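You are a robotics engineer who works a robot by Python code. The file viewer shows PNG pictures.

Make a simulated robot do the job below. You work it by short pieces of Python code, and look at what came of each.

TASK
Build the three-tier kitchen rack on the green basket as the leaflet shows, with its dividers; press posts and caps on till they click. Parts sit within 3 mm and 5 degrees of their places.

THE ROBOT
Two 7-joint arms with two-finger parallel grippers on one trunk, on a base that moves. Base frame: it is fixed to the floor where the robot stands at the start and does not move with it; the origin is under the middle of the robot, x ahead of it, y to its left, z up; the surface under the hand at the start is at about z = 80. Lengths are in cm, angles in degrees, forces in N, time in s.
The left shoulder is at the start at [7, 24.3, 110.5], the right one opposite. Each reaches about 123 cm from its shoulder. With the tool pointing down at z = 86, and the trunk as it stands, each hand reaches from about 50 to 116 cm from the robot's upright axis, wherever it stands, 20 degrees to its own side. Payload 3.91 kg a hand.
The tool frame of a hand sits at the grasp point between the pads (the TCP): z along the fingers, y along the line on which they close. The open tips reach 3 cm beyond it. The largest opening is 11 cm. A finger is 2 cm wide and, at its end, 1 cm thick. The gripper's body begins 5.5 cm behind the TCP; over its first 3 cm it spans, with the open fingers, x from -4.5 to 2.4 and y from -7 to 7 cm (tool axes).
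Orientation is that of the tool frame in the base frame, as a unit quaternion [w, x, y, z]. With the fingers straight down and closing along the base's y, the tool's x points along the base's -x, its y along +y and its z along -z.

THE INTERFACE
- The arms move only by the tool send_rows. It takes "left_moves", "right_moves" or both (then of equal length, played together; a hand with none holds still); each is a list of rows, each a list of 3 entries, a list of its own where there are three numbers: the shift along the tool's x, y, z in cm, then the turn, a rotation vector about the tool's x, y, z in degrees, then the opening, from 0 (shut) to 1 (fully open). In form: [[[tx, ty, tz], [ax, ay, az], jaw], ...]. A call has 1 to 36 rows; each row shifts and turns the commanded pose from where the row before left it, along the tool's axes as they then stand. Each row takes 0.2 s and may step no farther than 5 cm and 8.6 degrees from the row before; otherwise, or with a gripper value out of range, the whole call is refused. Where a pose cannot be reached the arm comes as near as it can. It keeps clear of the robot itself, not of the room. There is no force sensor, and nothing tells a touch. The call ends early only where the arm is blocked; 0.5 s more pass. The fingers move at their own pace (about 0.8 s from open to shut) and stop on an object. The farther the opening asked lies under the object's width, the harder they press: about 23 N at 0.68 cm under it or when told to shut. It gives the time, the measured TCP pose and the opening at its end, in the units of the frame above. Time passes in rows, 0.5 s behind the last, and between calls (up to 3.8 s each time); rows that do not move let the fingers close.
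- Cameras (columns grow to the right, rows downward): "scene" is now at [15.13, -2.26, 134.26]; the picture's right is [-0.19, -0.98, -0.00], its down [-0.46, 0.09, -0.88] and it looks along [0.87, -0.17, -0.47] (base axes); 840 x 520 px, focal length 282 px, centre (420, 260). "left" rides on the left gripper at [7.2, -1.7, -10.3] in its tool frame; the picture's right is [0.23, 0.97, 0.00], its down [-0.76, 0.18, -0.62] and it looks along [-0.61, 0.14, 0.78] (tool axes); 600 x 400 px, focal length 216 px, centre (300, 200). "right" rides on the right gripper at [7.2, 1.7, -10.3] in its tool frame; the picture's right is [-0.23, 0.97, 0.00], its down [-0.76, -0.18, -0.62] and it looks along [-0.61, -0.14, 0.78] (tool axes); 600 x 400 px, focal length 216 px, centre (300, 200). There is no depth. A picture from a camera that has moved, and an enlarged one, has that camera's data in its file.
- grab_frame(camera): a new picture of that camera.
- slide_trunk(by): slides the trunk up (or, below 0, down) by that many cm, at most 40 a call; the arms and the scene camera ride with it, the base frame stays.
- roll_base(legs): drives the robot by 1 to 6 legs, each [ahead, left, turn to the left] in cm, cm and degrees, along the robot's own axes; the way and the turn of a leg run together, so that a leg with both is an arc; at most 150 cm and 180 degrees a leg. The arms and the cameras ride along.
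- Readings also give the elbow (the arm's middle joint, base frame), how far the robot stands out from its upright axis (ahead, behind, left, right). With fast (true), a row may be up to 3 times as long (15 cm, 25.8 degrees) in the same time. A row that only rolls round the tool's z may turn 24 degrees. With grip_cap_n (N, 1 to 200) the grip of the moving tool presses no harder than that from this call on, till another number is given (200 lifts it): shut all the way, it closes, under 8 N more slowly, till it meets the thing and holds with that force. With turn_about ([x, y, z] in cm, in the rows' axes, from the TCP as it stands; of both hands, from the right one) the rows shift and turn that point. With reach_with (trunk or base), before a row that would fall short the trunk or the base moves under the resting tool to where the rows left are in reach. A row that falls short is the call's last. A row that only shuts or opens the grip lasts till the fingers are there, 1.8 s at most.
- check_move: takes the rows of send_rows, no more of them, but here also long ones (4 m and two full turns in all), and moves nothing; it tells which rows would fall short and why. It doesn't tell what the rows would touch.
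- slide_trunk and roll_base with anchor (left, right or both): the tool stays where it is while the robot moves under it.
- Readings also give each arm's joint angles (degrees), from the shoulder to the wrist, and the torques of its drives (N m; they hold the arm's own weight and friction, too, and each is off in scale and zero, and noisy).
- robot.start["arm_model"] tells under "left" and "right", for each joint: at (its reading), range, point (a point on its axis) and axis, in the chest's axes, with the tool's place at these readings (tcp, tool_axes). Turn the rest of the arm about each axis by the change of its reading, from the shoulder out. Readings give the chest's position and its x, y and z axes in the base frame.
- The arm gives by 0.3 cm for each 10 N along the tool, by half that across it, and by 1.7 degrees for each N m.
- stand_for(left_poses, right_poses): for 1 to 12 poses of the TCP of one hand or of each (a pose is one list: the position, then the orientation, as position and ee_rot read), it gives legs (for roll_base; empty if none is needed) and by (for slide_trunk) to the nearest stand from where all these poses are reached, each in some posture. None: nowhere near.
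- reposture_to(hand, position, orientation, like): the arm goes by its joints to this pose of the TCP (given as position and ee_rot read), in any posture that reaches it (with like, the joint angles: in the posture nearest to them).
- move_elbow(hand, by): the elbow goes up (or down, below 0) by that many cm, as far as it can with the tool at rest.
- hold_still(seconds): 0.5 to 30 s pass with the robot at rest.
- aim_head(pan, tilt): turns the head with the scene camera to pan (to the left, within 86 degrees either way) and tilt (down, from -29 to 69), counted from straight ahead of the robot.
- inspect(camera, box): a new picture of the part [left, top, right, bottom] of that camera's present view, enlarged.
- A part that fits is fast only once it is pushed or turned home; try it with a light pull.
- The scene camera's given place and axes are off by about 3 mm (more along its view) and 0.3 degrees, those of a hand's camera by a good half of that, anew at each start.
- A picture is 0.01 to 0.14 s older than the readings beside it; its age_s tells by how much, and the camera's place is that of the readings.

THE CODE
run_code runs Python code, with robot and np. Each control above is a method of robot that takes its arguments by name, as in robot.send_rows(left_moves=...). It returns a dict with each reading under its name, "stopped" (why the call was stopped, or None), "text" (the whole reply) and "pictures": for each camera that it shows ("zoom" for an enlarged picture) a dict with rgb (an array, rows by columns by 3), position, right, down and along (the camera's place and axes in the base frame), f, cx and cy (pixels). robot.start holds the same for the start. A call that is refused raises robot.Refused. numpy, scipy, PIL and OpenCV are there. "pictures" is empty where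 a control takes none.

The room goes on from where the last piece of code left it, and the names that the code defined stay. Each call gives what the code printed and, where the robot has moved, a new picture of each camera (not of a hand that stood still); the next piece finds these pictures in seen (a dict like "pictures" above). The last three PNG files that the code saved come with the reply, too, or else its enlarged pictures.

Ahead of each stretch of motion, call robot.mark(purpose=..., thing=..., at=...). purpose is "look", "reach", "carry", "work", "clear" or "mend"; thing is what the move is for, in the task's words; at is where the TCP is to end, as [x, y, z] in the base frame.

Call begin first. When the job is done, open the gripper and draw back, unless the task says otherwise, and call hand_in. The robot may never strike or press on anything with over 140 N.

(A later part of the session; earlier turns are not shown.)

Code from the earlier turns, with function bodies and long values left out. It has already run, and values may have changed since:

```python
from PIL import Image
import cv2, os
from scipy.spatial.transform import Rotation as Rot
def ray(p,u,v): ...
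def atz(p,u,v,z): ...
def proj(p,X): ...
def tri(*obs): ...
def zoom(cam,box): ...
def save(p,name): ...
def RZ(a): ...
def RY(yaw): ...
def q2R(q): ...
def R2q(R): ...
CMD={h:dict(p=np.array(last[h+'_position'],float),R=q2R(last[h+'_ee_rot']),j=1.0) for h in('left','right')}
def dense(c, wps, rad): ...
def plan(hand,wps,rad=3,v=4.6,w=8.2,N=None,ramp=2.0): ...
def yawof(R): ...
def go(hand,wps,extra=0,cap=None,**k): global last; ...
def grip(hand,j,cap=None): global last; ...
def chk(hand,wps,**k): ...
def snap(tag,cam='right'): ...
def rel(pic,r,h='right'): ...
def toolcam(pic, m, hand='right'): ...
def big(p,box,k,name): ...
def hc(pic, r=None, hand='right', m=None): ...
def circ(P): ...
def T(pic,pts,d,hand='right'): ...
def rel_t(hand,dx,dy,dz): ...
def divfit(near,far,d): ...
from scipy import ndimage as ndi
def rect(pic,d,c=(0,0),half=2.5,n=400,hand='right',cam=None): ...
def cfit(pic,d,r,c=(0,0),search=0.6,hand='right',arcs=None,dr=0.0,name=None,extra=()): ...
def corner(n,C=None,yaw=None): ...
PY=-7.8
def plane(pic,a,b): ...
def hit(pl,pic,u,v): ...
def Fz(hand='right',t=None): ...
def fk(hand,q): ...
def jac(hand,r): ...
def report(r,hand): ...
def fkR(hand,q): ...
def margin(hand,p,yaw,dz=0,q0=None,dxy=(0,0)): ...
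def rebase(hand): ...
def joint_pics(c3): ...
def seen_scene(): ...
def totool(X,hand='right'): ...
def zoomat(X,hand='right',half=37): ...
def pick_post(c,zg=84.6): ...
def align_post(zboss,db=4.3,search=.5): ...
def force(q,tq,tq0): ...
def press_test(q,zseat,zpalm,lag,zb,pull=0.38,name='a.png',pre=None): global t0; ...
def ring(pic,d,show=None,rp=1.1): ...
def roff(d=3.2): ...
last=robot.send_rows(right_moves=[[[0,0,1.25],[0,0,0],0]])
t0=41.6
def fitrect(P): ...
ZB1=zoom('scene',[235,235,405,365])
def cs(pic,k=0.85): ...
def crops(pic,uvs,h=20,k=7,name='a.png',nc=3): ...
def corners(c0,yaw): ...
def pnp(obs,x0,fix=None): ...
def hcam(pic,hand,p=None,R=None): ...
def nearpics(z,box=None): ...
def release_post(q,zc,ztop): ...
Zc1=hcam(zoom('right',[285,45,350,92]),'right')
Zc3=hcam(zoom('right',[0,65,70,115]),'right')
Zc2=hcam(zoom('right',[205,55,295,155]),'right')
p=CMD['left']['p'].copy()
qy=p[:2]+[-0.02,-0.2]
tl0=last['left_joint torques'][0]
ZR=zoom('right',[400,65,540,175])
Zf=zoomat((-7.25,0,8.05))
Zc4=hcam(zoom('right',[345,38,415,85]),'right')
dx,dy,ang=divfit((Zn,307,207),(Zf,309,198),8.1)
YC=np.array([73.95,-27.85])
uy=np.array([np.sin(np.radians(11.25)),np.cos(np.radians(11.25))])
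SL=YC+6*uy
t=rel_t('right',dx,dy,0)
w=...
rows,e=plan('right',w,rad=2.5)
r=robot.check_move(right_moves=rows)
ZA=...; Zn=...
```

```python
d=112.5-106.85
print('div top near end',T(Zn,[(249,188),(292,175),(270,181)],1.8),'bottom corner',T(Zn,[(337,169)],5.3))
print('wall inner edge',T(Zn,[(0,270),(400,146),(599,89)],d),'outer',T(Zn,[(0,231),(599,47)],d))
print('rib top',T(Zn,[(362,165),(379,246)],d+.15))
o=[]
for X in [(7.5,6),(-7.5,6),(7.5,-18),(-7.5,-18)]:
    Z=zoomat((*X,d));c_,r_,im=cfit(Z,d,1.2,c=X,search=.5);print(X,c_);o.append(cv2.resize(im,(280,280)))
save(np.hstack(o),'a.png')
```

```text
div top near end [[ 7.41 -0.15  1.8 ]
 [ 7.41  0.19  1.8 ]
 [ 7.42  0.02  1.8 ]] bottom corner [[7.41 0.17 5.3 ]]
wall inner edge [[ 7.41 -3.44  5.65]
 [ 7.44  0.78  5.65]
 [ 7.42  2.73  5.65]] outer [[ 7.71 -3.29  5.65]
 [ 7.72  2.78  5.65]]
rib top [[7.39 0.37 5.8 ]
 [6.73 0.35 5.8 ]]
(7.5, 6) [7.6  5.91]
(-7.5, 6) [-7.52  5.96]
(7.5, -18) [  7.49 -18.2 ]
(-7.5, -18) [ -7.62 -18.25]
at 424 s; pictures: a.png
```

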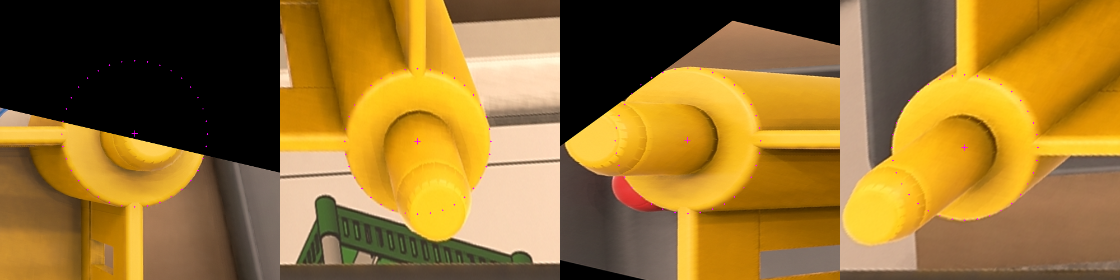

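```python
YK={k:rel_t('right',*v,0)[:2] for k,v in dict(NL=(7.6,5.87),FL=(-7.43,5.91),NR=(7.49,-18.07),FR=(-7.52,-18.1)).items()};print(YK)
t=rel_t('right',-0.09,-0.08,0)
tq0=last['right_joint torques'][0]
go('right',[((t[0],t[1],112.35),None,None),((t[0],t[1],108.68),None,None)],v=0.7,rad=0)
print('F',Fz('right',tq0))
ZA=zoom('scene',[420,180,500,240]);save(ZA,'a.png');Zn=zoomat((7.25,0,1.8));save(Zn,'b.png')
```

```text
{'NL': array([ 68.81, -14.73]), 'FL': array([ 83.56, -17.62]), 'NR': array([ 64.25, -38.23]), 'FR': array([ 78.96, -41.18])}
right t 426.3 p [ 75.26 -22.   108.86] err [0.07 0.06 0.18] rot [ 0.  0. -0.] w 0.33 q [-42, 140, 54, 101, -56, 82, -121] tq [38.19, 12.53, 10.55, -8.08] stop None
F 2.0
at 426 s; pictures: scene, right, a.png, b.png
```

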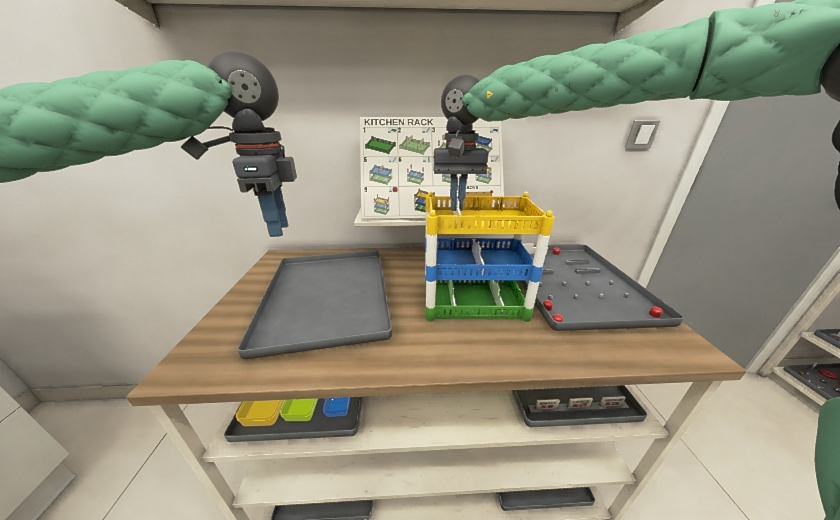

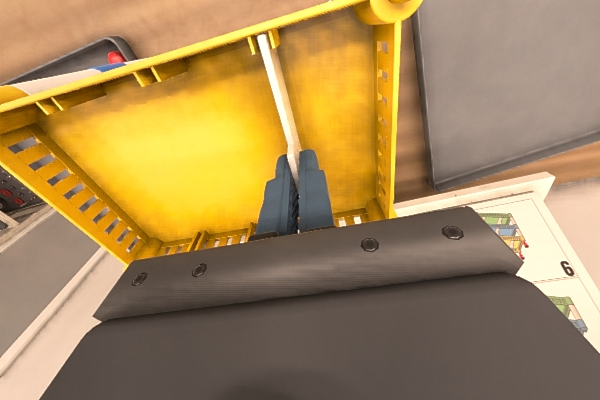

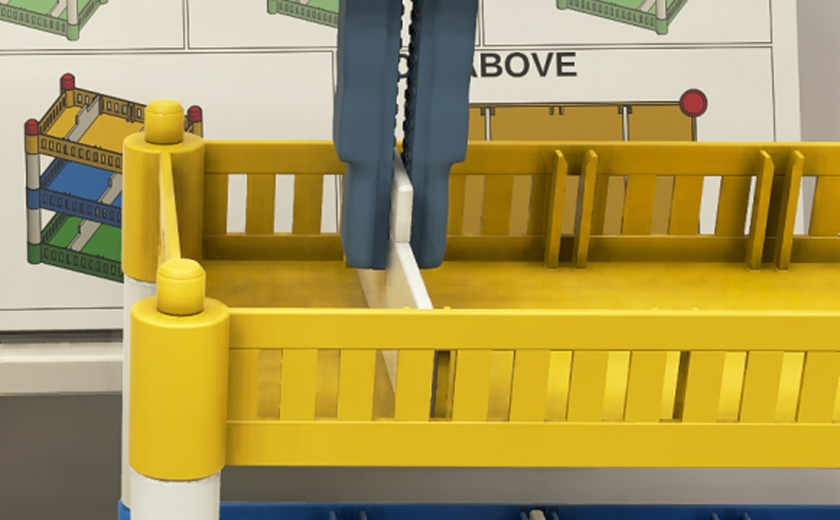

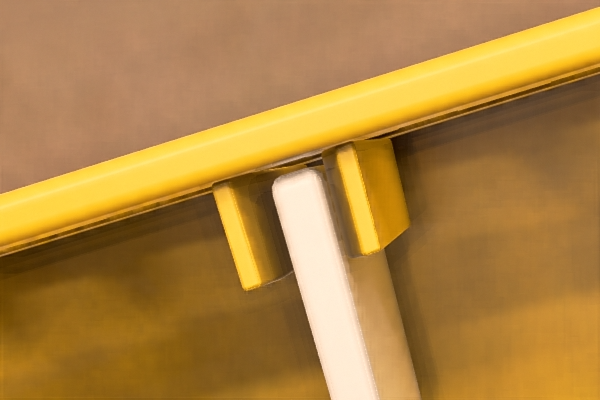

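```python
base=dict(f=215.7,cx=300,cy=200)
c1=hcam(base,'right',(87.0,-69.9,92),RY(-98))
print('table far edge',atz(c1,492,2,80),atz(c1,454,172,80),'tray far rim',atz(c1,421,2,82.3),atz(c1,408,170,82.3))
c2=hcam(base,'right',(89.1,-54.9,92),RY(-98))
print('table far edge',atz(c2,493,2,80),atz(c2,452,205,80),'D5 ends',atz(c2,364,2,83.95),atz(c2,370,186,83.95))
c3=hcam(base,'right',(77,-53,110),RY(PY))
print('ledge end',atz(c3,405,162,98.2),atz(c3,403,212,98.2))
print('cap4',atz(Zc4,338,220,82.2),'cap3',atz(Zc3,139,252,82.2),'cap1',atz(Zc1,295,212,82.2),atz(Zc2,324,320,82.2),'cap2',atz(Zc2,268,158,82.2))
```

```text
table far edge [104.02 -66.78  80.  ] [102.14 -82.19  80.  ] tray far rim [ 98.   -64.64  82.3 ] [ 96.26 -78.16  82.3 ]
table far edge [106.19 -51.81  80.  ] [104.27 -72.72  80.  ] D5 ends [ 96.08 -48.21  83.95] [ 94.02 -62.48  83.95]
ledge end [ 85.59 -43.27  98.2 ] [ 93.51 -44.09  98.2 ]
cap4 [ 95.22 -67.44  82.2 ] cap3 [ 58.96 -71.55  82.2 ] cap1 [ 66.56 -45.86  82.2 ] [ 66.53 -45.73  82.2 ] cap2 [ 61.02 -44.84  82.2 ]
at 426 s; pictures: none, as the robot has not moved
```

```python
Cq=cs(ZB1)
for uv in [(148,216),(190,253),(224,222),(176,183)]:
    o_,d_=ray(Cq,*uv)
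    print(uv,[np.round(o_+d_*(x-o_[0])/d_[0]-np.array([66.47,11.49,84.55]),2) for x in (63.2,64.6,66.0)])
Z=zoom('scene',[170,115,310,245]);save(Z,'a.png')
```

```text
(148, 216) [array([-3.27,  9.04, 12.58]), array([-1.87,  9.68, 11.74]), array([-0.47, 10.33, 10.9 ])]
(190, 253) [array([-3.27,  7.78, 10.32]), array([-1.87,  8.39,  9.41]), array([-0.47,  8.99,  8.51])]
(224, 222) [array([-3.27,  5.92, 11.85]), array([-1.87,  6.47, 10.99]), array([-0.47,  7.02, 10.13])]
(176, 183) [array([-3.27,  7.44, 14.19]), array([-1.87,  8.03, 13.4 ]), array([-0.47,  8.63, 12.61])]
at 426 s; pictures: a.png
```

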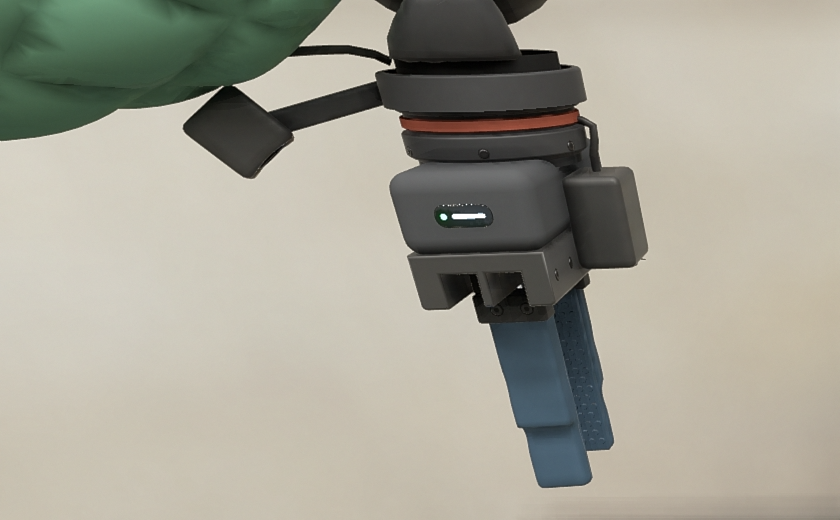

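```python
p=CMD['right']['p'].copy()
robot.mark(purpose='clear',thing='divider',at=[p[0],p[1],113.3])
grip('right',0.16)
robot.mark(purpose='reach',thing='divider',at=[94.95,-56.05,85.75])
w=[((p[0],p[1],113.6),None,.18),((78,-50,113.3),-25,.2),((91,-58,101),-85,.22),((94.95,-56.05,95),-98,.22),((94.95,-56.05,92),-98,.22)]
rows,e=plan('right',w,rad=2);r=robot.check_move(right_moves=rows);print(len(rows),r['text'])
if 'every row' in r['text']:
    go('right',w,rad=2)
    Zn=zoomat((7.95,0,8.05));Zf=zoomat((-6.55,0,8.05));save(Zn,'a.png');save(Zf,'b.png')
    save(zoom('scene',[415,180,575,280]),'c.png')
```

```text
right t 426.9 p [ 75.3  -22.04 108.56] err [ 0.11  0.02 -0.12] rot [ 0.  0. -0.] w 1.77 q [-42, 140, 54, 101, -56, 82, -121] tq [40.65, 13.37, 12.64, -7.66] stop None
19 every row is in reach
right t 431.2 p [ 94.89 -56.11  92.01] err [-0.06 -0.06  0.01] rot [ 0.02  0.32 -0.28] w 2.36 q [-59, 139, 38, 62, -55, 76, -76] tq [49.75, 15.72, 9.4, -9.45] stop None
at 431 s; pictures: scene, right, a.png, b.png, c.png
```

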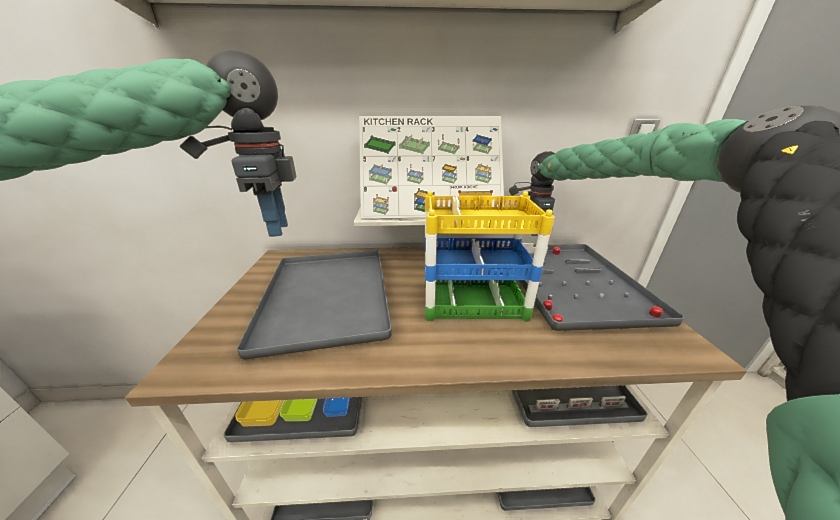

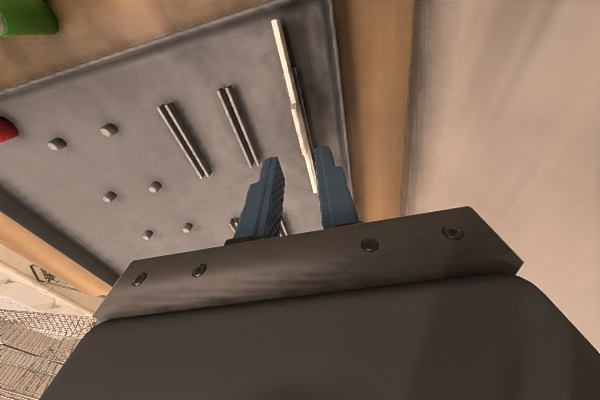

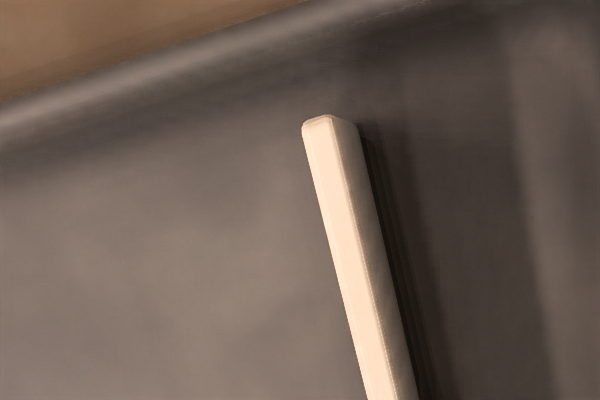

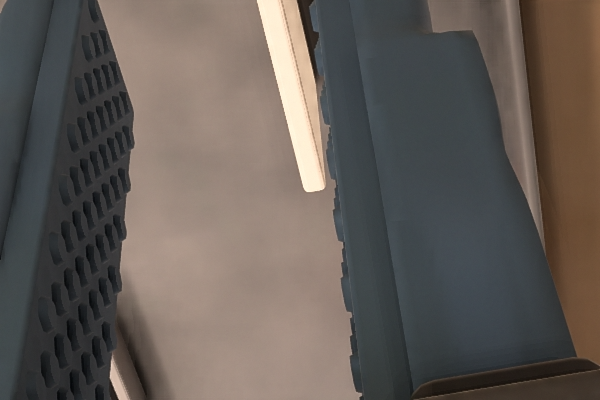

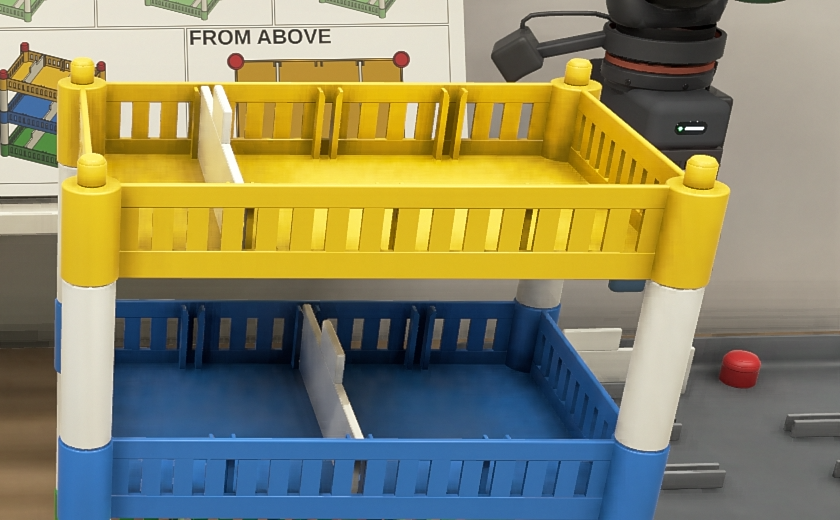

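```python
dx,dy,ang=divfit((Zn,315,121),(Zf,314,191),8.05);print(dx,dy,ang)
YC=np.mean(list(YK.values()),0);ux=np.array([np.cos(np.radians(11.25)),-np.sin(np.radians(11.25))])
SRt=YC-6*uy+dx*ux;print(SRt)
t=rel_t('right',0,dy,0)
w=[((t[0],t[1],93),None,None),((88,-59,104),-80,None),((78,-54,115.2),-40,None),((*SRt,115.2),-11.25,None),((*SRt,112.55),-11.25,None)]
go('right',[((t[0],t[1],89.5),-98+ang,.2),((t[0],t[1],85.75),None,.16)],v=2.5)
if not last['stopped']:
    grip('right',0,cap=200)
    if last['right_gripper_width']>0.15:
        robot.mark(purpose='carry',thing='divider',at=[*SRt,108.65])
        go('right',w,rad=2.5)
        Zn=zoomat((7.9,0,3.5));save(Zn,'a.png')
        ZA=zoom('scene',[465,170,545,230]);save(ZA,'b.png')
```

```text
ends [8.04 0.17 8.05] [-6.43  0.26  8.05] len 14.464077561448525 ang -0.3390159430964343
0.7867855415622493 0.21746074885249844 -0.3390159430964343
[ 73.5  -33.98]
right t 433.3 p [ 95.2  -56.2   85.84] err [ 0.03 -0.12  0.09] rot [ 0.25  0.06 -0.1 ] w 1.86 q [-63, 139, 38, 62, -55, 72, -75] tq [51.13, 12.9, 8.55, -8.24] stop None
right t 433.8 p [ 95.18 -56.31  85.75] err [ 0.01 -0.23  0.  ] rot [ 0.35  0.3  -0.01] w 0.36 q [-63, 139, 38, 62, -55, 72, -76] tq [52.52, 15.44, 7.85, -10.35] stop None
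right t 437.7 p [ 73.38 -33.81 112.69] err [-0.12  0.17  0.14] rot [-0.09  0.24 -0.23] w 0.36 q [-37, 131, 51, 100, -58, 89, -129] tq [36.31, 20.86, 11.43, -9.0] stop None
at 438 s; pictures: scene, right, a.png, b.png
```

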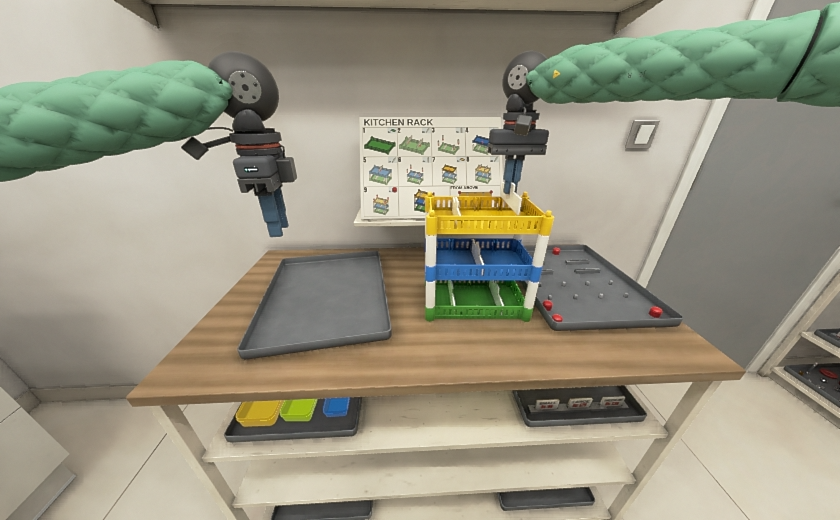

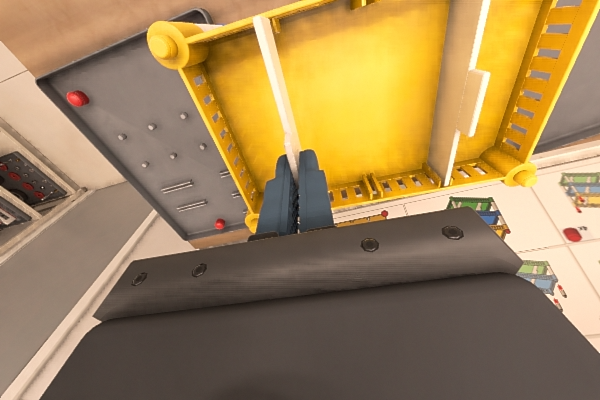

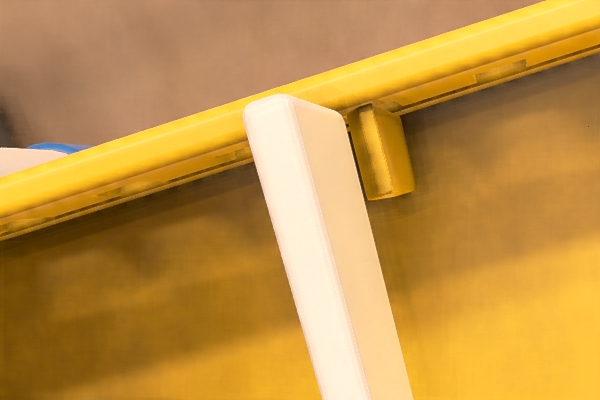

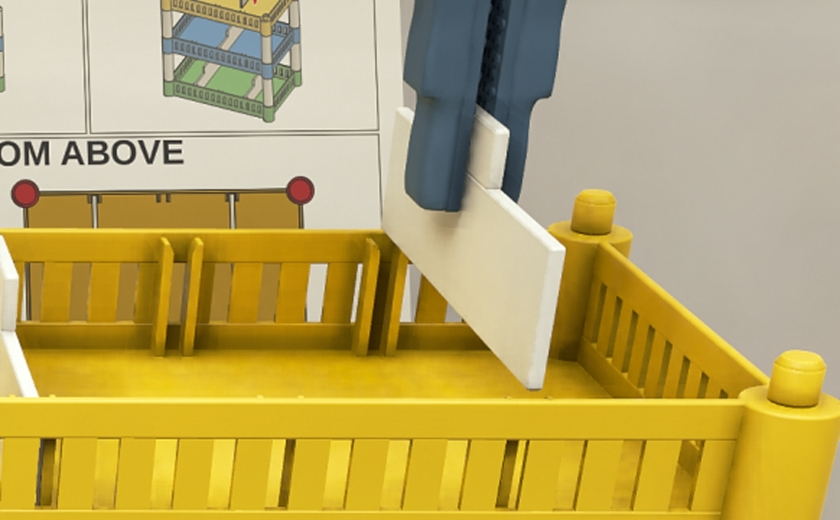

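```python
d=112.6-106.95
print('div top near end',T(Zn,[(243,106),(287,92),(265,99)],1.8),'bottom corner',T(Zn,[(341,113)],5.3))
print('wall inner edge',T(Zn,[(0,218),(400,90),(599,26)],d),'outer',T(Zn,[(0,178),(549,0)],d))
print('rib top',T(Zn,[(354,111),(373,196)],d+.15))
o=[]
for X in [(8.2,-6),(-6.8,18)]:
    Z=zoomat((*X,d));c_,r_,im=cfit(Z,d,1.2,c=X,search=.5);print(X,c_);o.append(cv2.resize(im,(350,350)))
save(np.hstack(o),'a.png')
```

```text
div top near end [[ 8.05 -0.14  1.8 ]
 [ 8.05  0.19  1.8 ]
 [ 8.05  0.02  1.8 ]] bottom corner [[8.03 0.18 5.3 ]]
wall inner edge [[ 8.05 -3.39  5.65]
 [ 8.08  0.73  5.65]
 [ 8.1   2.64  5.65]] outer [[ 8.34 -3.24  5.65]
 [ 8.37  2.23  5.65]]
rib top [[8.04 0.25 5.8 ]
 [7.39 0.24 5.8 ]]
(8.2, -6) [ 8.19 -6.15]
(-6.8, 18) [-6.8 18.1]
at 438 s; pictures: a.png
```

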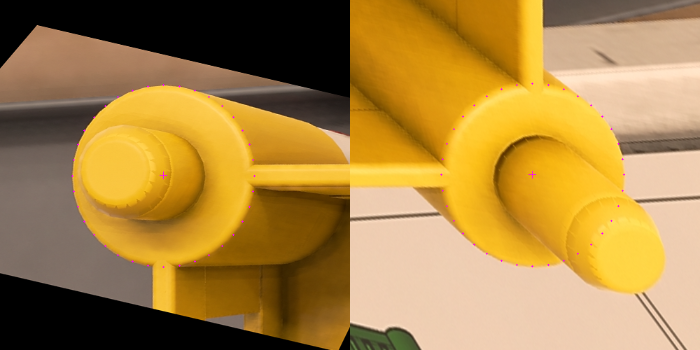

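```python
t=rel_t('right',-0.07,-0.14,0)
tq0=last['right_joint torques'][0]
go('right',[((t[0],t[1],112.35),-10.95,None),((t[0],t[1],108.6),None,None)],v=0.7,rad=0)
print('F',Fz('right',tq0))
ZA=zoom('scene',[465,180,545,240]);save(ZA,'a.png');Zn=zoomat((7.9,0,1.8));save(Zn,'b.png')
```

```text
right t 439.6 p [ 73.52 -34.07 108.81] err [-0.02  0.06  0.21] rot [-0.08  0.35 -0.19] w 0.36 q [-39, 130, 50, 102, -60, 86, -129] tq [27.56, 20.07, 9.98, -6.88] stop None
F 13.2
at 440 s; pictures: scene, right, a.png, b.png
```

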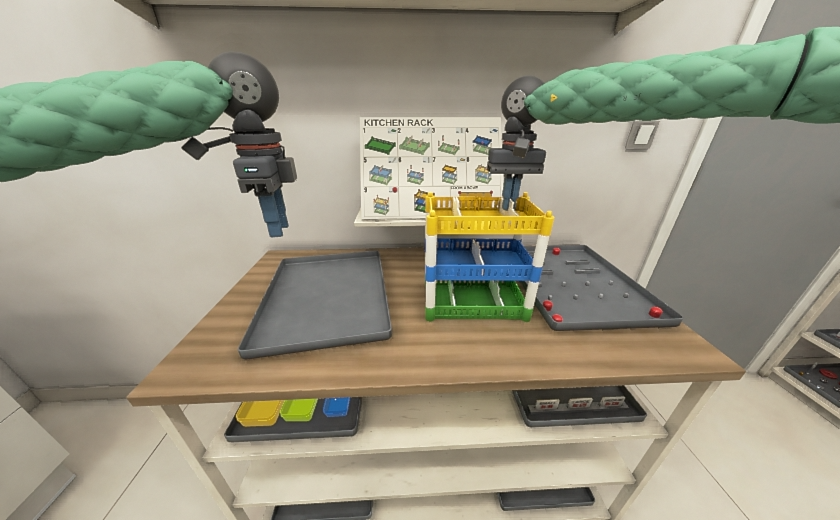

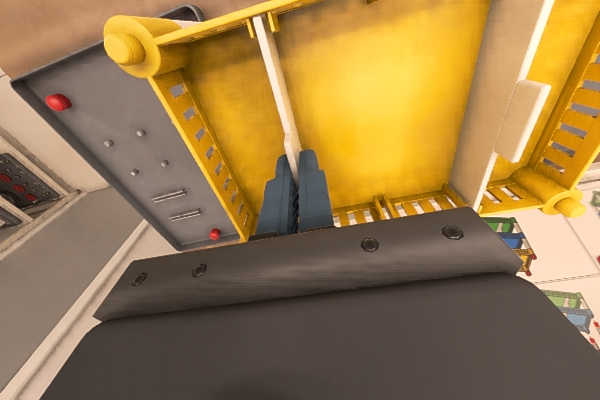

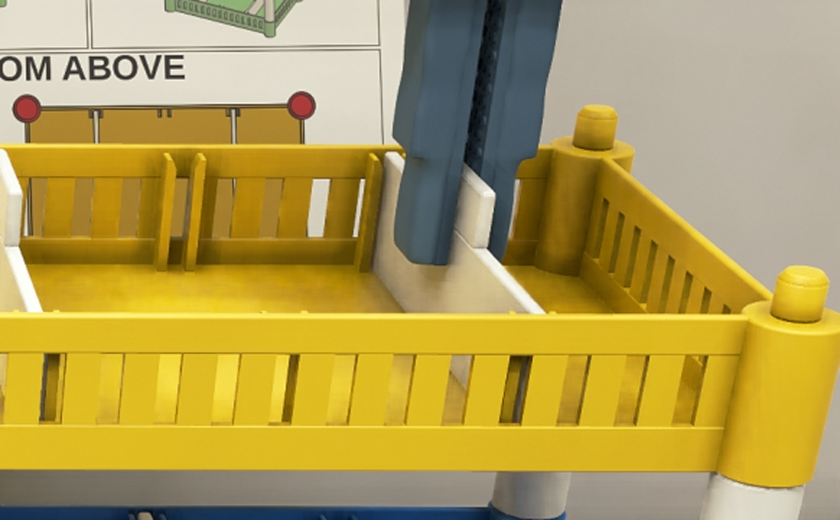

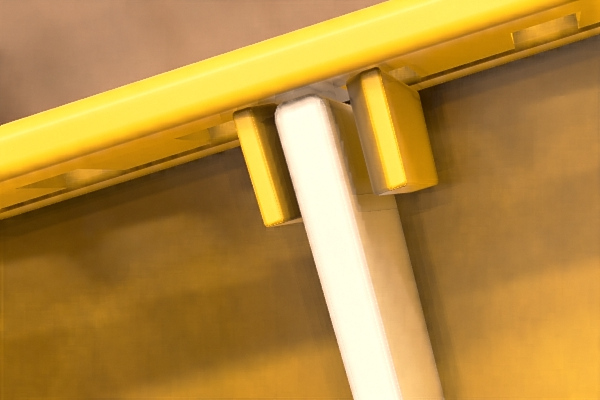

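```python
tx=np.array([np.cos(np.radians(-7.8)),np.sin(np.radians(-7.8))]);ty=np.array([-tx[1],tx[0]])
C1=np.array([66.55,-45.8]);C2=np.array([61.02,-44.84]);C3=np.array([58.96,-71.55]);C4=np.array([95.22,-67.44])
def trel(P,c): P=np.array(P)[:2]-c;return np.round([P@tx,P@ty],2)
save(cv2.resize(Zc2['rgb'],(1200,800),interpolation=cv2.INTER_CUBIC),'a.png')
def wrect(cam,z,c,half,n=700):
    s=np.linspace(-half,half,n);A,Bm=np.meshgrid(s,s)   # right=-ty, up=+tx
    P=c+(-Bm)[...,None]*tx+(-A)[...,None]*ty
    uv=proj(cam,np.concatenate([P,np.full((n,n,1),z)],-1)).astype(np.float32)-0.5
    return cv2.remap(cam['rgb'],uv[...,0],uv[...,1],cv2.INTER_CUBIC)
im=wrect(Zc2,82.2,C2+2*tx,7)
for k in range(0,700,50): im[k,::4]=255;im[::4,k]=255
save(im,'b.png')
```

```text
at 440 s; pictures: a.png, b.png
```

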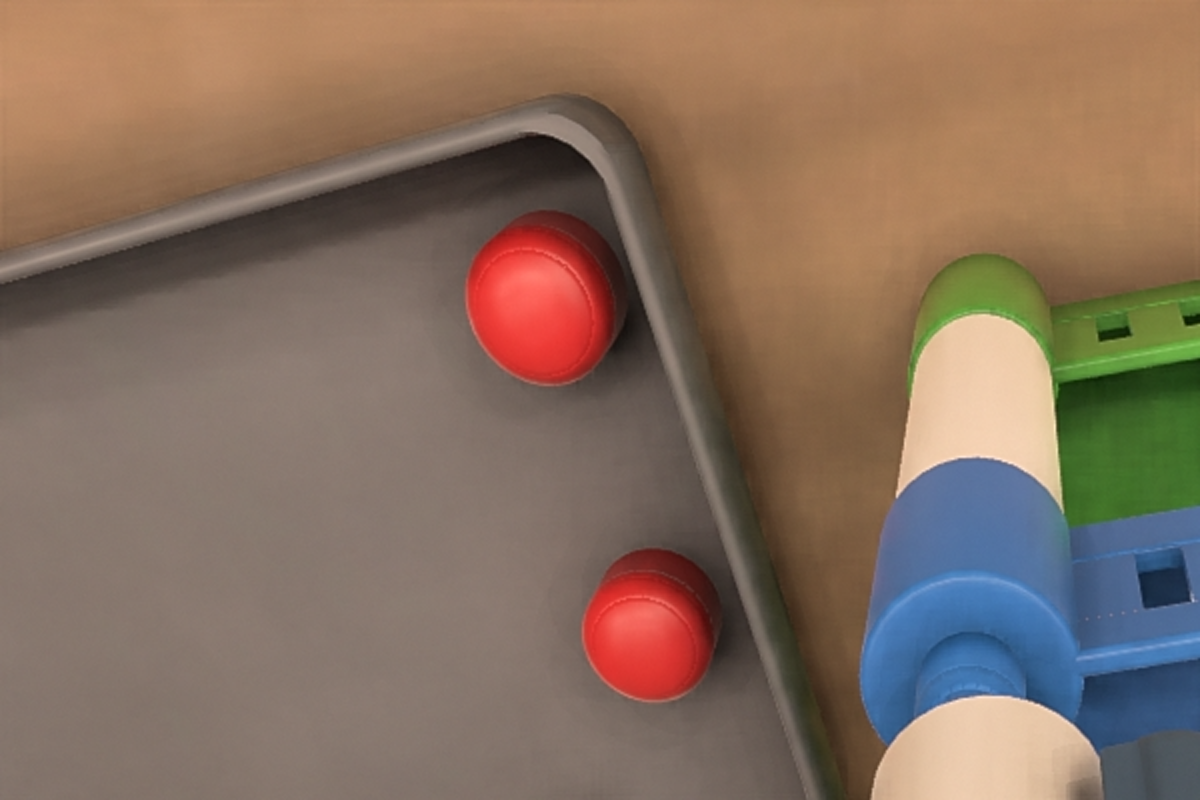

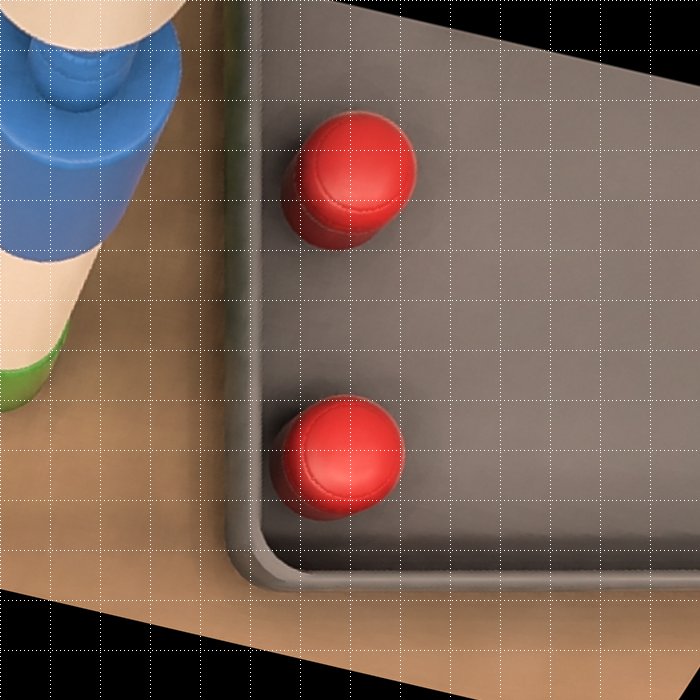

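```python
def RT(yaw,phi):
    return RY(yaw)@Rot.from_euler('y',phi,degrees=True).as_matrix()
R25=RT(-97.8,25);print(np.round(R25,3))
GP=np.array([-0.19,0,2.55])   # cap axis, 0.9 above its bottom, in the tool frame
def tcp_for(c,zbot,R=R25,gp=None): return np.array([c[0],c[1],zbot+0.9])-R@(GP if gp is None else gp)
print(tcp_for(C1,80.3),tcp_for(C2,80.3))
p=CMD['right']['p']
w=[((p[0],p[1],113.6),None,.18),((71,-55,112),RT(-60,10),.3),(tcp_for(C1-3*ty,90),R25,.3),(tcp_for(C1,84),R25,.3),(tcp_for(C1,80.3),R25,.3)]
chk('right',w,rad=2)
```

```text
[[ 0.12  0.99  0.06]
 [ 0.9  -0.14  0.42]
 [ 0.42  0.   -0.91]]
[ 66.43 -46.7   83.59] [ 60.9  -45.74  83.59]
17 every row is in reach
at 440 s; pictures: scene
```

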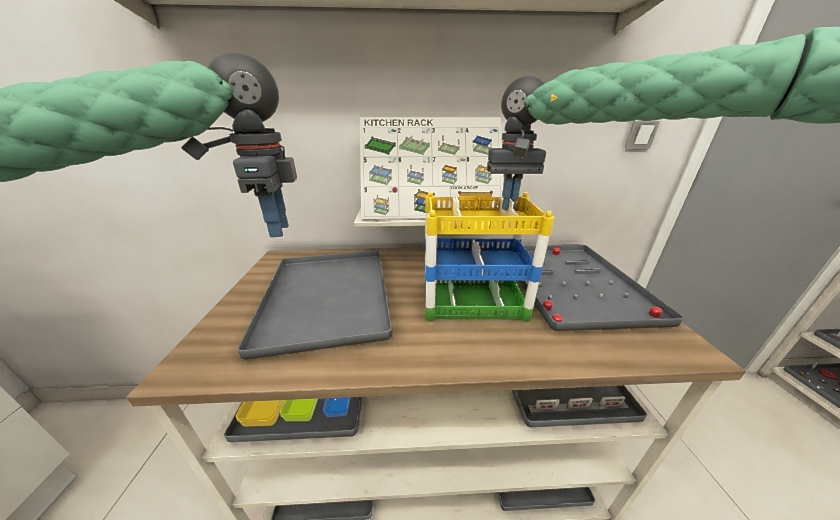

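```python
ZT=106.95
for k in ['NR','NL','FL','FR']:
    w=[((p[0],p[1],113.6),None,.18),((71,-55,112),RT(-60,10),.3),(tcp_for(C1-3*ty,100),R25,.3),(tcp_for(C1-3*ty,110),R25,.3),(tcp_for(YK[k],110),R25,.3),(tcp_for(YK[k],ZT-1.5),R25,.3)]
    print(k,end=' ');chk('right',w,rad=2)
```

```text
NR 20 every row is in reach
NL 25 every row is in reach
FL 25 every row is in reach
FR 20 every row is in reach
at 440 s; pictures: scene
```

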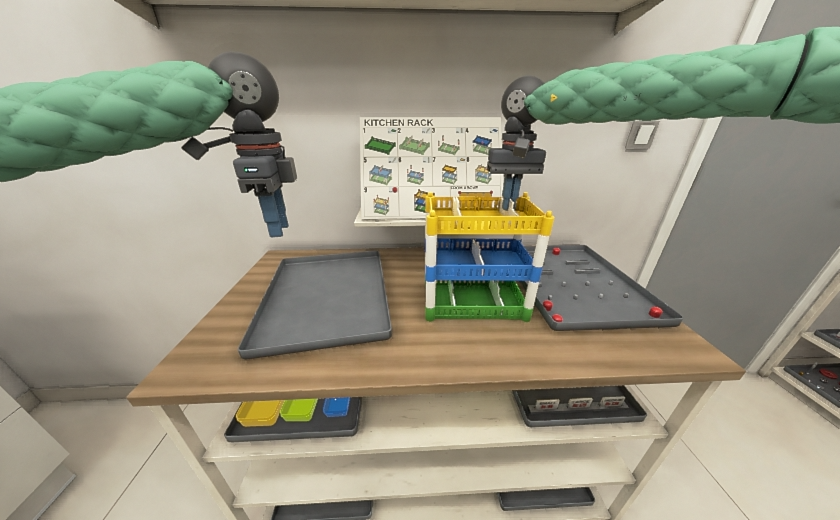

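```python
def wfit(cam,z,r,c,search=.5,arcs=None,dr=0.0,name=None):
    half=r+search+0.6;n=500;im=wrect(cam,z,np.array(c),half,n);k=(n-1)/(2*half)
    g=ndi.gaussian_filter(np.log(im.astype(float)+20),(1.6,1.6,0));gy,gx=np.gradient(g,axis=(0,1))
    th=np.radians(np.arange(0,360,3.) if arcs is None else np.concatenate([np.arange(a,b,2.) for a,b in arcs]))  # 0 = +tx (up), 90 = -ty (right)
    def score(x,y,rr):
        col=(n-1)/2+k*(y[...,None]+rr*np.sin(th));row=(n-1)/2-k*(x[...,None]+rr*np.cos(th))
        ci=np.clip(np.round(col).astype(int),0,n-1);ri=np.clip(np.round(row).astype(int),0,n-1)
        v=gx[ri,ci]*np.sin(th)[:,None]-gy[ri,ci]*np.cos(th)[:,None]
        return np.sqrt(np.linalg.norm(v,axis=-1)).mean(-1)
    s=np.arange(-search,search+1e-6,0.0125);X,Y=np.meshgrid(s,s);best=None
    for rr in np.arange(r-dr,r+dr+1e-6,0.01):
        sc=score(X,Y,rr);i=np.unravel_index(sc.argmax(),sc.shape)
        if best is None or sc[i]>best[0]: best=(sc[i],X[i],Y[i],rr)
    _,x,y,rr=best;out=im.copy()
    for a in np.radians(np.arange(0,360,10)):
        cv2.circle(out,(int(round((n-1)/2+k*(y+rr*np.sin(a)))),int(round((n-1)/2-k*(x+rr*np.cos(a))))),1,(0,255,255),-1)
    cv2.drawMarker(out,(int((n-1)/2+k*y),int((n-1)/2-k*x)),(0,255,255),0,10)
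    if name: save(out,name)
    return np.array(c)+x*tx-y*ty,round(rr,3),out
def zw(X,half=37):
    return hcam(zoomat(totool(X),'right',half),'right')
p=CMD['right']['p'].copy()
robot.mark(purpose='clear',thing='divider',at=[p[0],p[1],113.6])
grip('right',0.16)
robot.mark(purpose='reach',thing='cap',at=tcp_for(C1,80.3).tolist())
go('right',[((p[0],p[1],113.8),None,.18),((71,-55,112),RT(-60,10),.3),(tcp_for(C1-3*ty,91),R25,.3),(tcp_for(C1,83.8),R25,.3)],rad=2)
Z=zw((*C1,81.7),45);c1,r1,_=wfit(Z,81.7,1.2,C1,dr=.08,name='a.png');print(c1,r1)
save(zoom('scene',[500,215,640,335]),'b.png')
```

```text
right t 440.6 p [ 73.45 -34.15 108.66] err [-0.09 -0.02  0.06] rot [-0.08  0.35 -0.07] w 1.75 q [-39, 130, 50, 102, -60, 86, -129] tq [37.53, 20.18, 11.93, -7.68] stop None
right t 444.1 p [ 66.28 -46.74  87.05] err [-0.15 -0.04 -0.04] rot [-0.19  0.07 -0.33] w 3.25 q [-37, 106, 31, 111, -59, 64, -59] tq [27.04, 29.33, 13.29, -1.88] stop None
[ 66.85 -45.55] 1.22
at 444 s; pictures: scene, right, a.png, b.png
```

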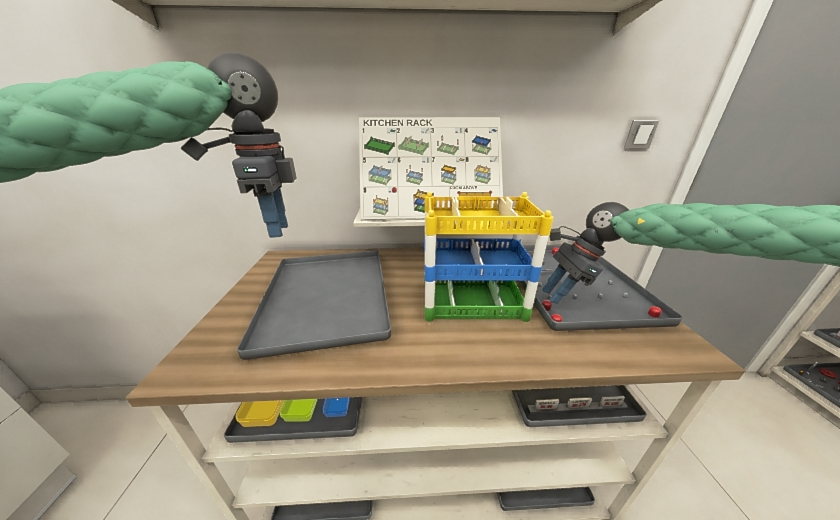

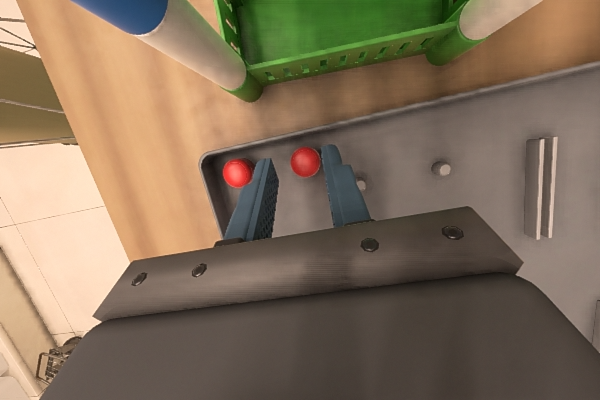

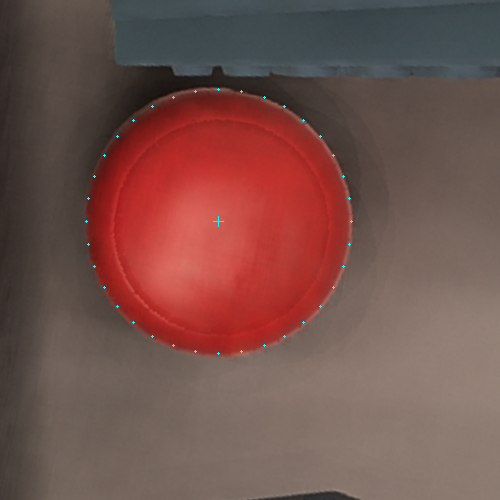

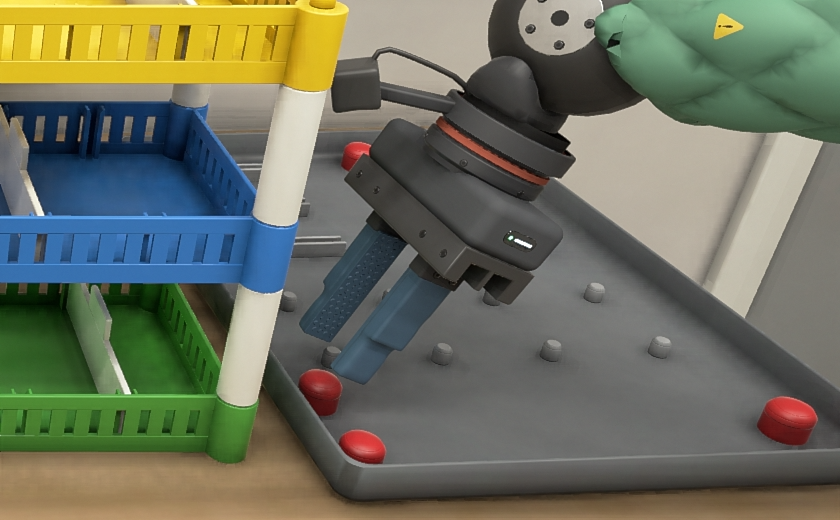

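```python
Z2c=zw((*C2,81.7),45);c2,r2,_=wfit(Z2c,81.7,1.22,C2,search=.6,arcs=[(150,330)],name='c.png');print('C2',c2)
im=wrect(Z2c,82.25,c2,3.5)
for k in range(0,700,100): im[k,::4]=255;im[::4,k]=255
save(im,'c.png')
go('right',[(tcp_for(c1,82.8),None,.3),(tcp_for(c1,80.33),None,.3)],v=1.5,rad=1)
grip('right',0,cap=200)
Z=zw((*c1,81.7),45);cg,rg,_=wfit(Z,81.7,1.22,c1,arcs=[(50,130),(230,310)],name='a.png');print(cg,rg)
save(zoom('scene',[525,280,585,325]),'b.png')
```

```text
C2 [ 61.   -44.51]
right t 445.4 p [ 66.81 -46.53  83.56] err [ 0.08 -0.08 -0.06] rot [-0.28 -0.04 -0.19] w 3.25 q [-40, 108, 30, 111, -59, 61, -60] tq [26.65, 27.74, 11.95, -2.94] stop None
right t 446.1 p [ 66.77 -46.52  83.57] err [ 0.04 -0.07 -0.05] rot [-0.29  0.1  -0.07] w 2.32 q [-40, 108, 30, 111, -59, 61, -60] tq [26.89, 29.12, 13.98, -3.09] stop None
[ 66.8  -45.63] 1.22
at 446 s; pictures: scene, right, c.png, a.png, b.png
```

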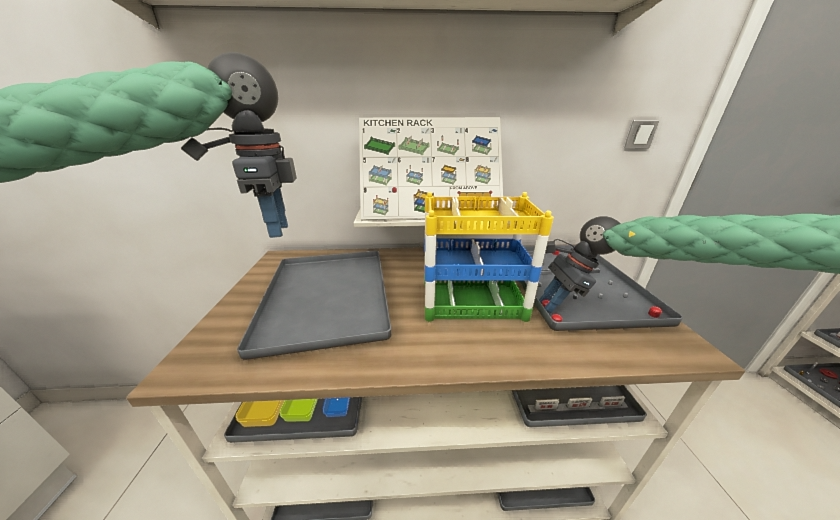

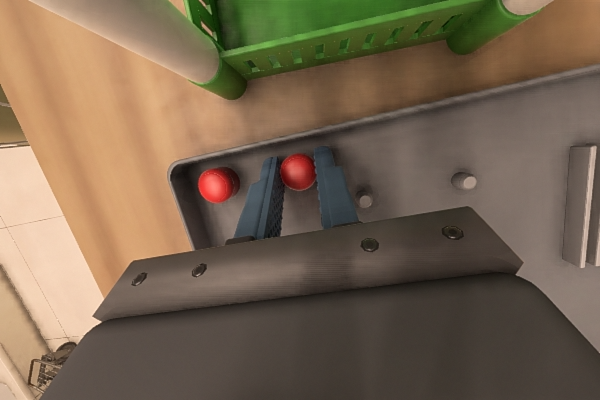

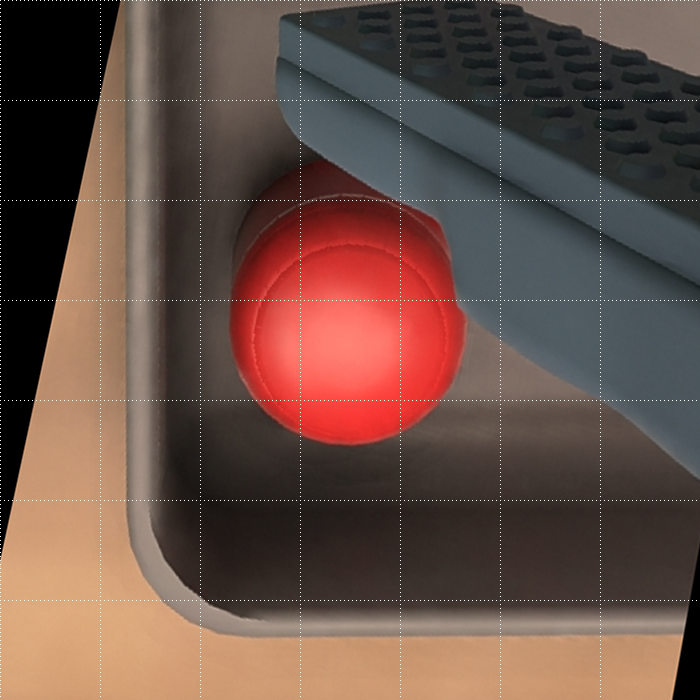

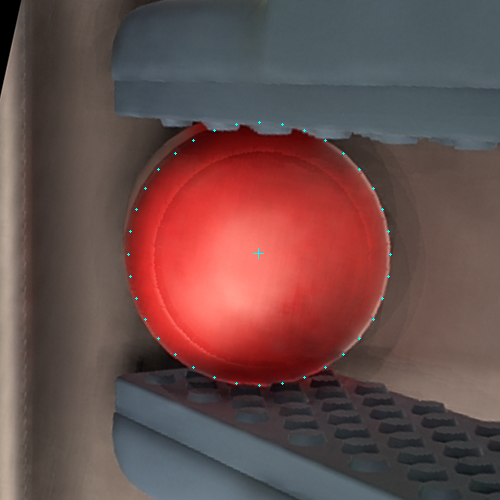

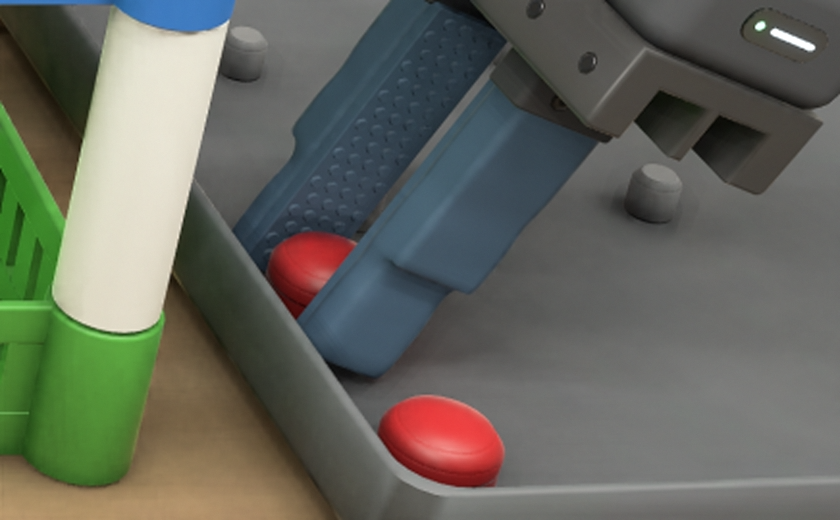

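```python
gp=totool((*cg,81.2));print(gp)
robot.mark(purpose='carry',thing='cap',at=tcp_for(YK['NR'],ZT,gp=gp).tolist())
go('right',[(tcp_for(cg,84,gp=gp),None,None),(tcp_for(cg-1.5*ty,92,gp=gp),None,None),(tcp_for(cg-1.5*ty,109.2,gp=gp),None,None),(tcp_for(YK['NR']-3*ty,109.2,gp=gp),None,None)],rad=2)
def see_boss(k,gp,zb=109.2):
    c_=CMD['right'];cap=(c_['p']+c_['R']@gp)
    Z=zw((*YK[k],ZT),45);b,rb,_=wfit(Z,ZT,1.2,YK[k],dr=.04,name='a.png')
    Z=zw((*cap[:2],cap[2]+.5),45);cc,_,_=wfit(Z,cap[2]+.5,1.22,cap[:2],arcs=[(50,130),(230,310)],name='b.png')
    print('boss',b,rb,'cap',cc,'expected',cap);return b,totool((*cc,cap[2]))
b,gp2=see_boss('NR',gp);print(gp2)
```

```text
[-0.28 -0.04  2.54]
right t 448.5 p [ 63.68 -42.05 112.64] err [-0.09 -0.04  0.12] rot [-0.29  0.1  -0.07] w 2.32 q [-21, 113, 39, 109, -46, 81, -50] tq [24.94, 32.16, 11.77, -6.53] stop None
boss [ 64.42 -38.33] 1.19 cap [ 63.87 -41.17] expected [ 63.84 -41.2  110.1 ]
[-0.25 -0.01  2.56]
at 449 s; pictures: scene, right, a.png, b.png
```

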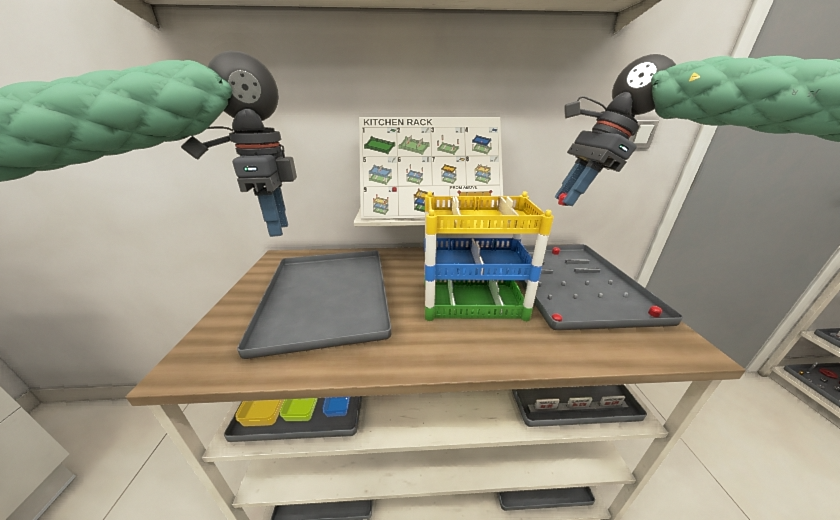

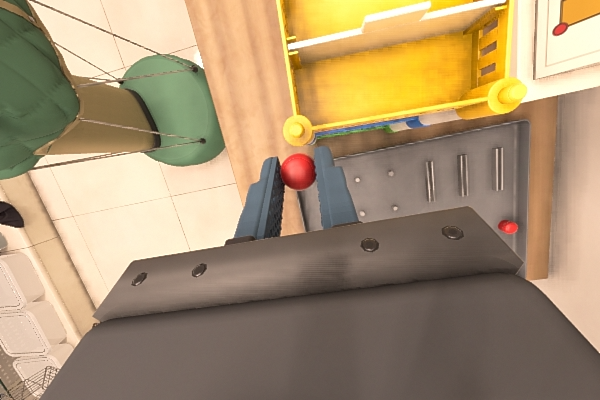

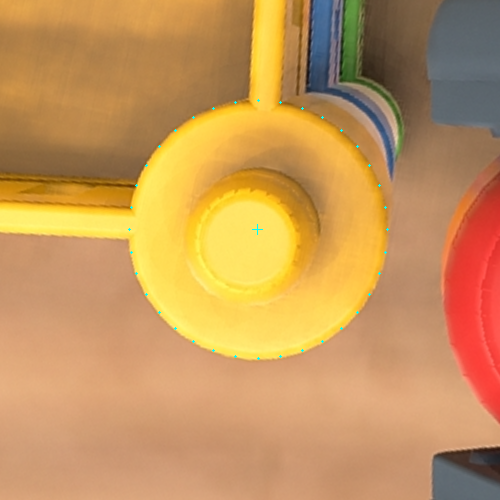

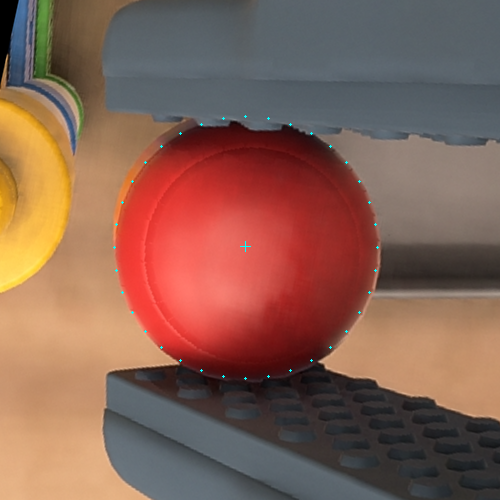

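```python
def cap_pic(b):
    X=(*b,ZT-0.8);uv=proj(cs(seen_scene()),X);s=zoom('scene',[uv[0]-35,uv[1]-22,uv[0]+35,uv[1]+22]);uv=proj(cs(s),X)
    return np.array(Image.fromarray(s['rgb']).crop((int(uv[0])-80,int(uv[1])-150,int(uv[0])+80,int(uv[1])+150)).resize((320,600),Image.BICUBIC))
def cap_test(b,gp,R=None,lag=1.35,pre=None):
    global t0
    R=CMD['right']['R'] if R is None else R
    P=lambda z:tcp_for(b,z,R,gp)
    robot.mark(purpose='carry',thing='cap',at=P(ZT).tolist())
    go('right',(pre or [])+[(P(109.0),None,None),(P(ZT+0.2),None,None)],v=0.9,rad=0.5,cap=200);t0=last['right_joint torques'][0]
    im0=cap_pic(b)
    robot.mark(purpose='work',thing='cap',at=P(ZT).tolist())
    go('right',[(P(ZT-lag),None,None)],v=0.6,rad=0,extra=1);print('F',Fz())
    if last['stopped']: return
    im1=cap_pic(b);dz=last['right_position'][2]-P(ZT)[2];print('dz',round(dz,2))
    go('right',[(P(ZT+dz),None,None)],v=0.8,rad=0)
    go('right',[(P(ZT+dz+0.45),None,None)],v=0.45,rad=0,cap=3)
    im2=cap_pic(b);save(np.hstack([im0,im1,im2]),'a.png');return dz
dz=cap_test(b,gp2)
```

```text
right t 450.5 p [ 64.29 -39.11 110.4 ] err [-0.03  0.07 -0.07] rot [-0.19  0.16  0.02] w 2.32 q [-24, 114, 40, 111, -46, 77, -49] tq [26.78, 31.69, 12.19, -7.37] stop None
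right t 451.8 p [ 64.22 -39.1  110.15] err [-0.1   0.08  1.23] rot [ 0.04 -0.27  0.01] w 2.33 q [-24, 114, 39, 111, -46, 76, -49] tq [4.77, 27.43, -2.17, 0.31] stop None
F 38.5
dz -0.12
right t 452.8 p [ 64.34 -39.16 110.3 ] err [0.02 0.02 0.15] rot [-0.11  0.07  0.01] w 2.32 q [-24, 114, 39, 111, -46, 77, -49] tq [23.52, 31.97, 10.29, -6.39] stop None
right t 454.0 p [ 64.35 -39.14 110.64] err [0.03 0.04 0.04] rot [-0.03  0.15  0.03] w 2.41 q [-24, 115, 39, 111, -46, 77, -49] tq [26.24, 31.47, 11.89, -7.57] stop None
at 454 s; pictures: scene, right, a.png
```

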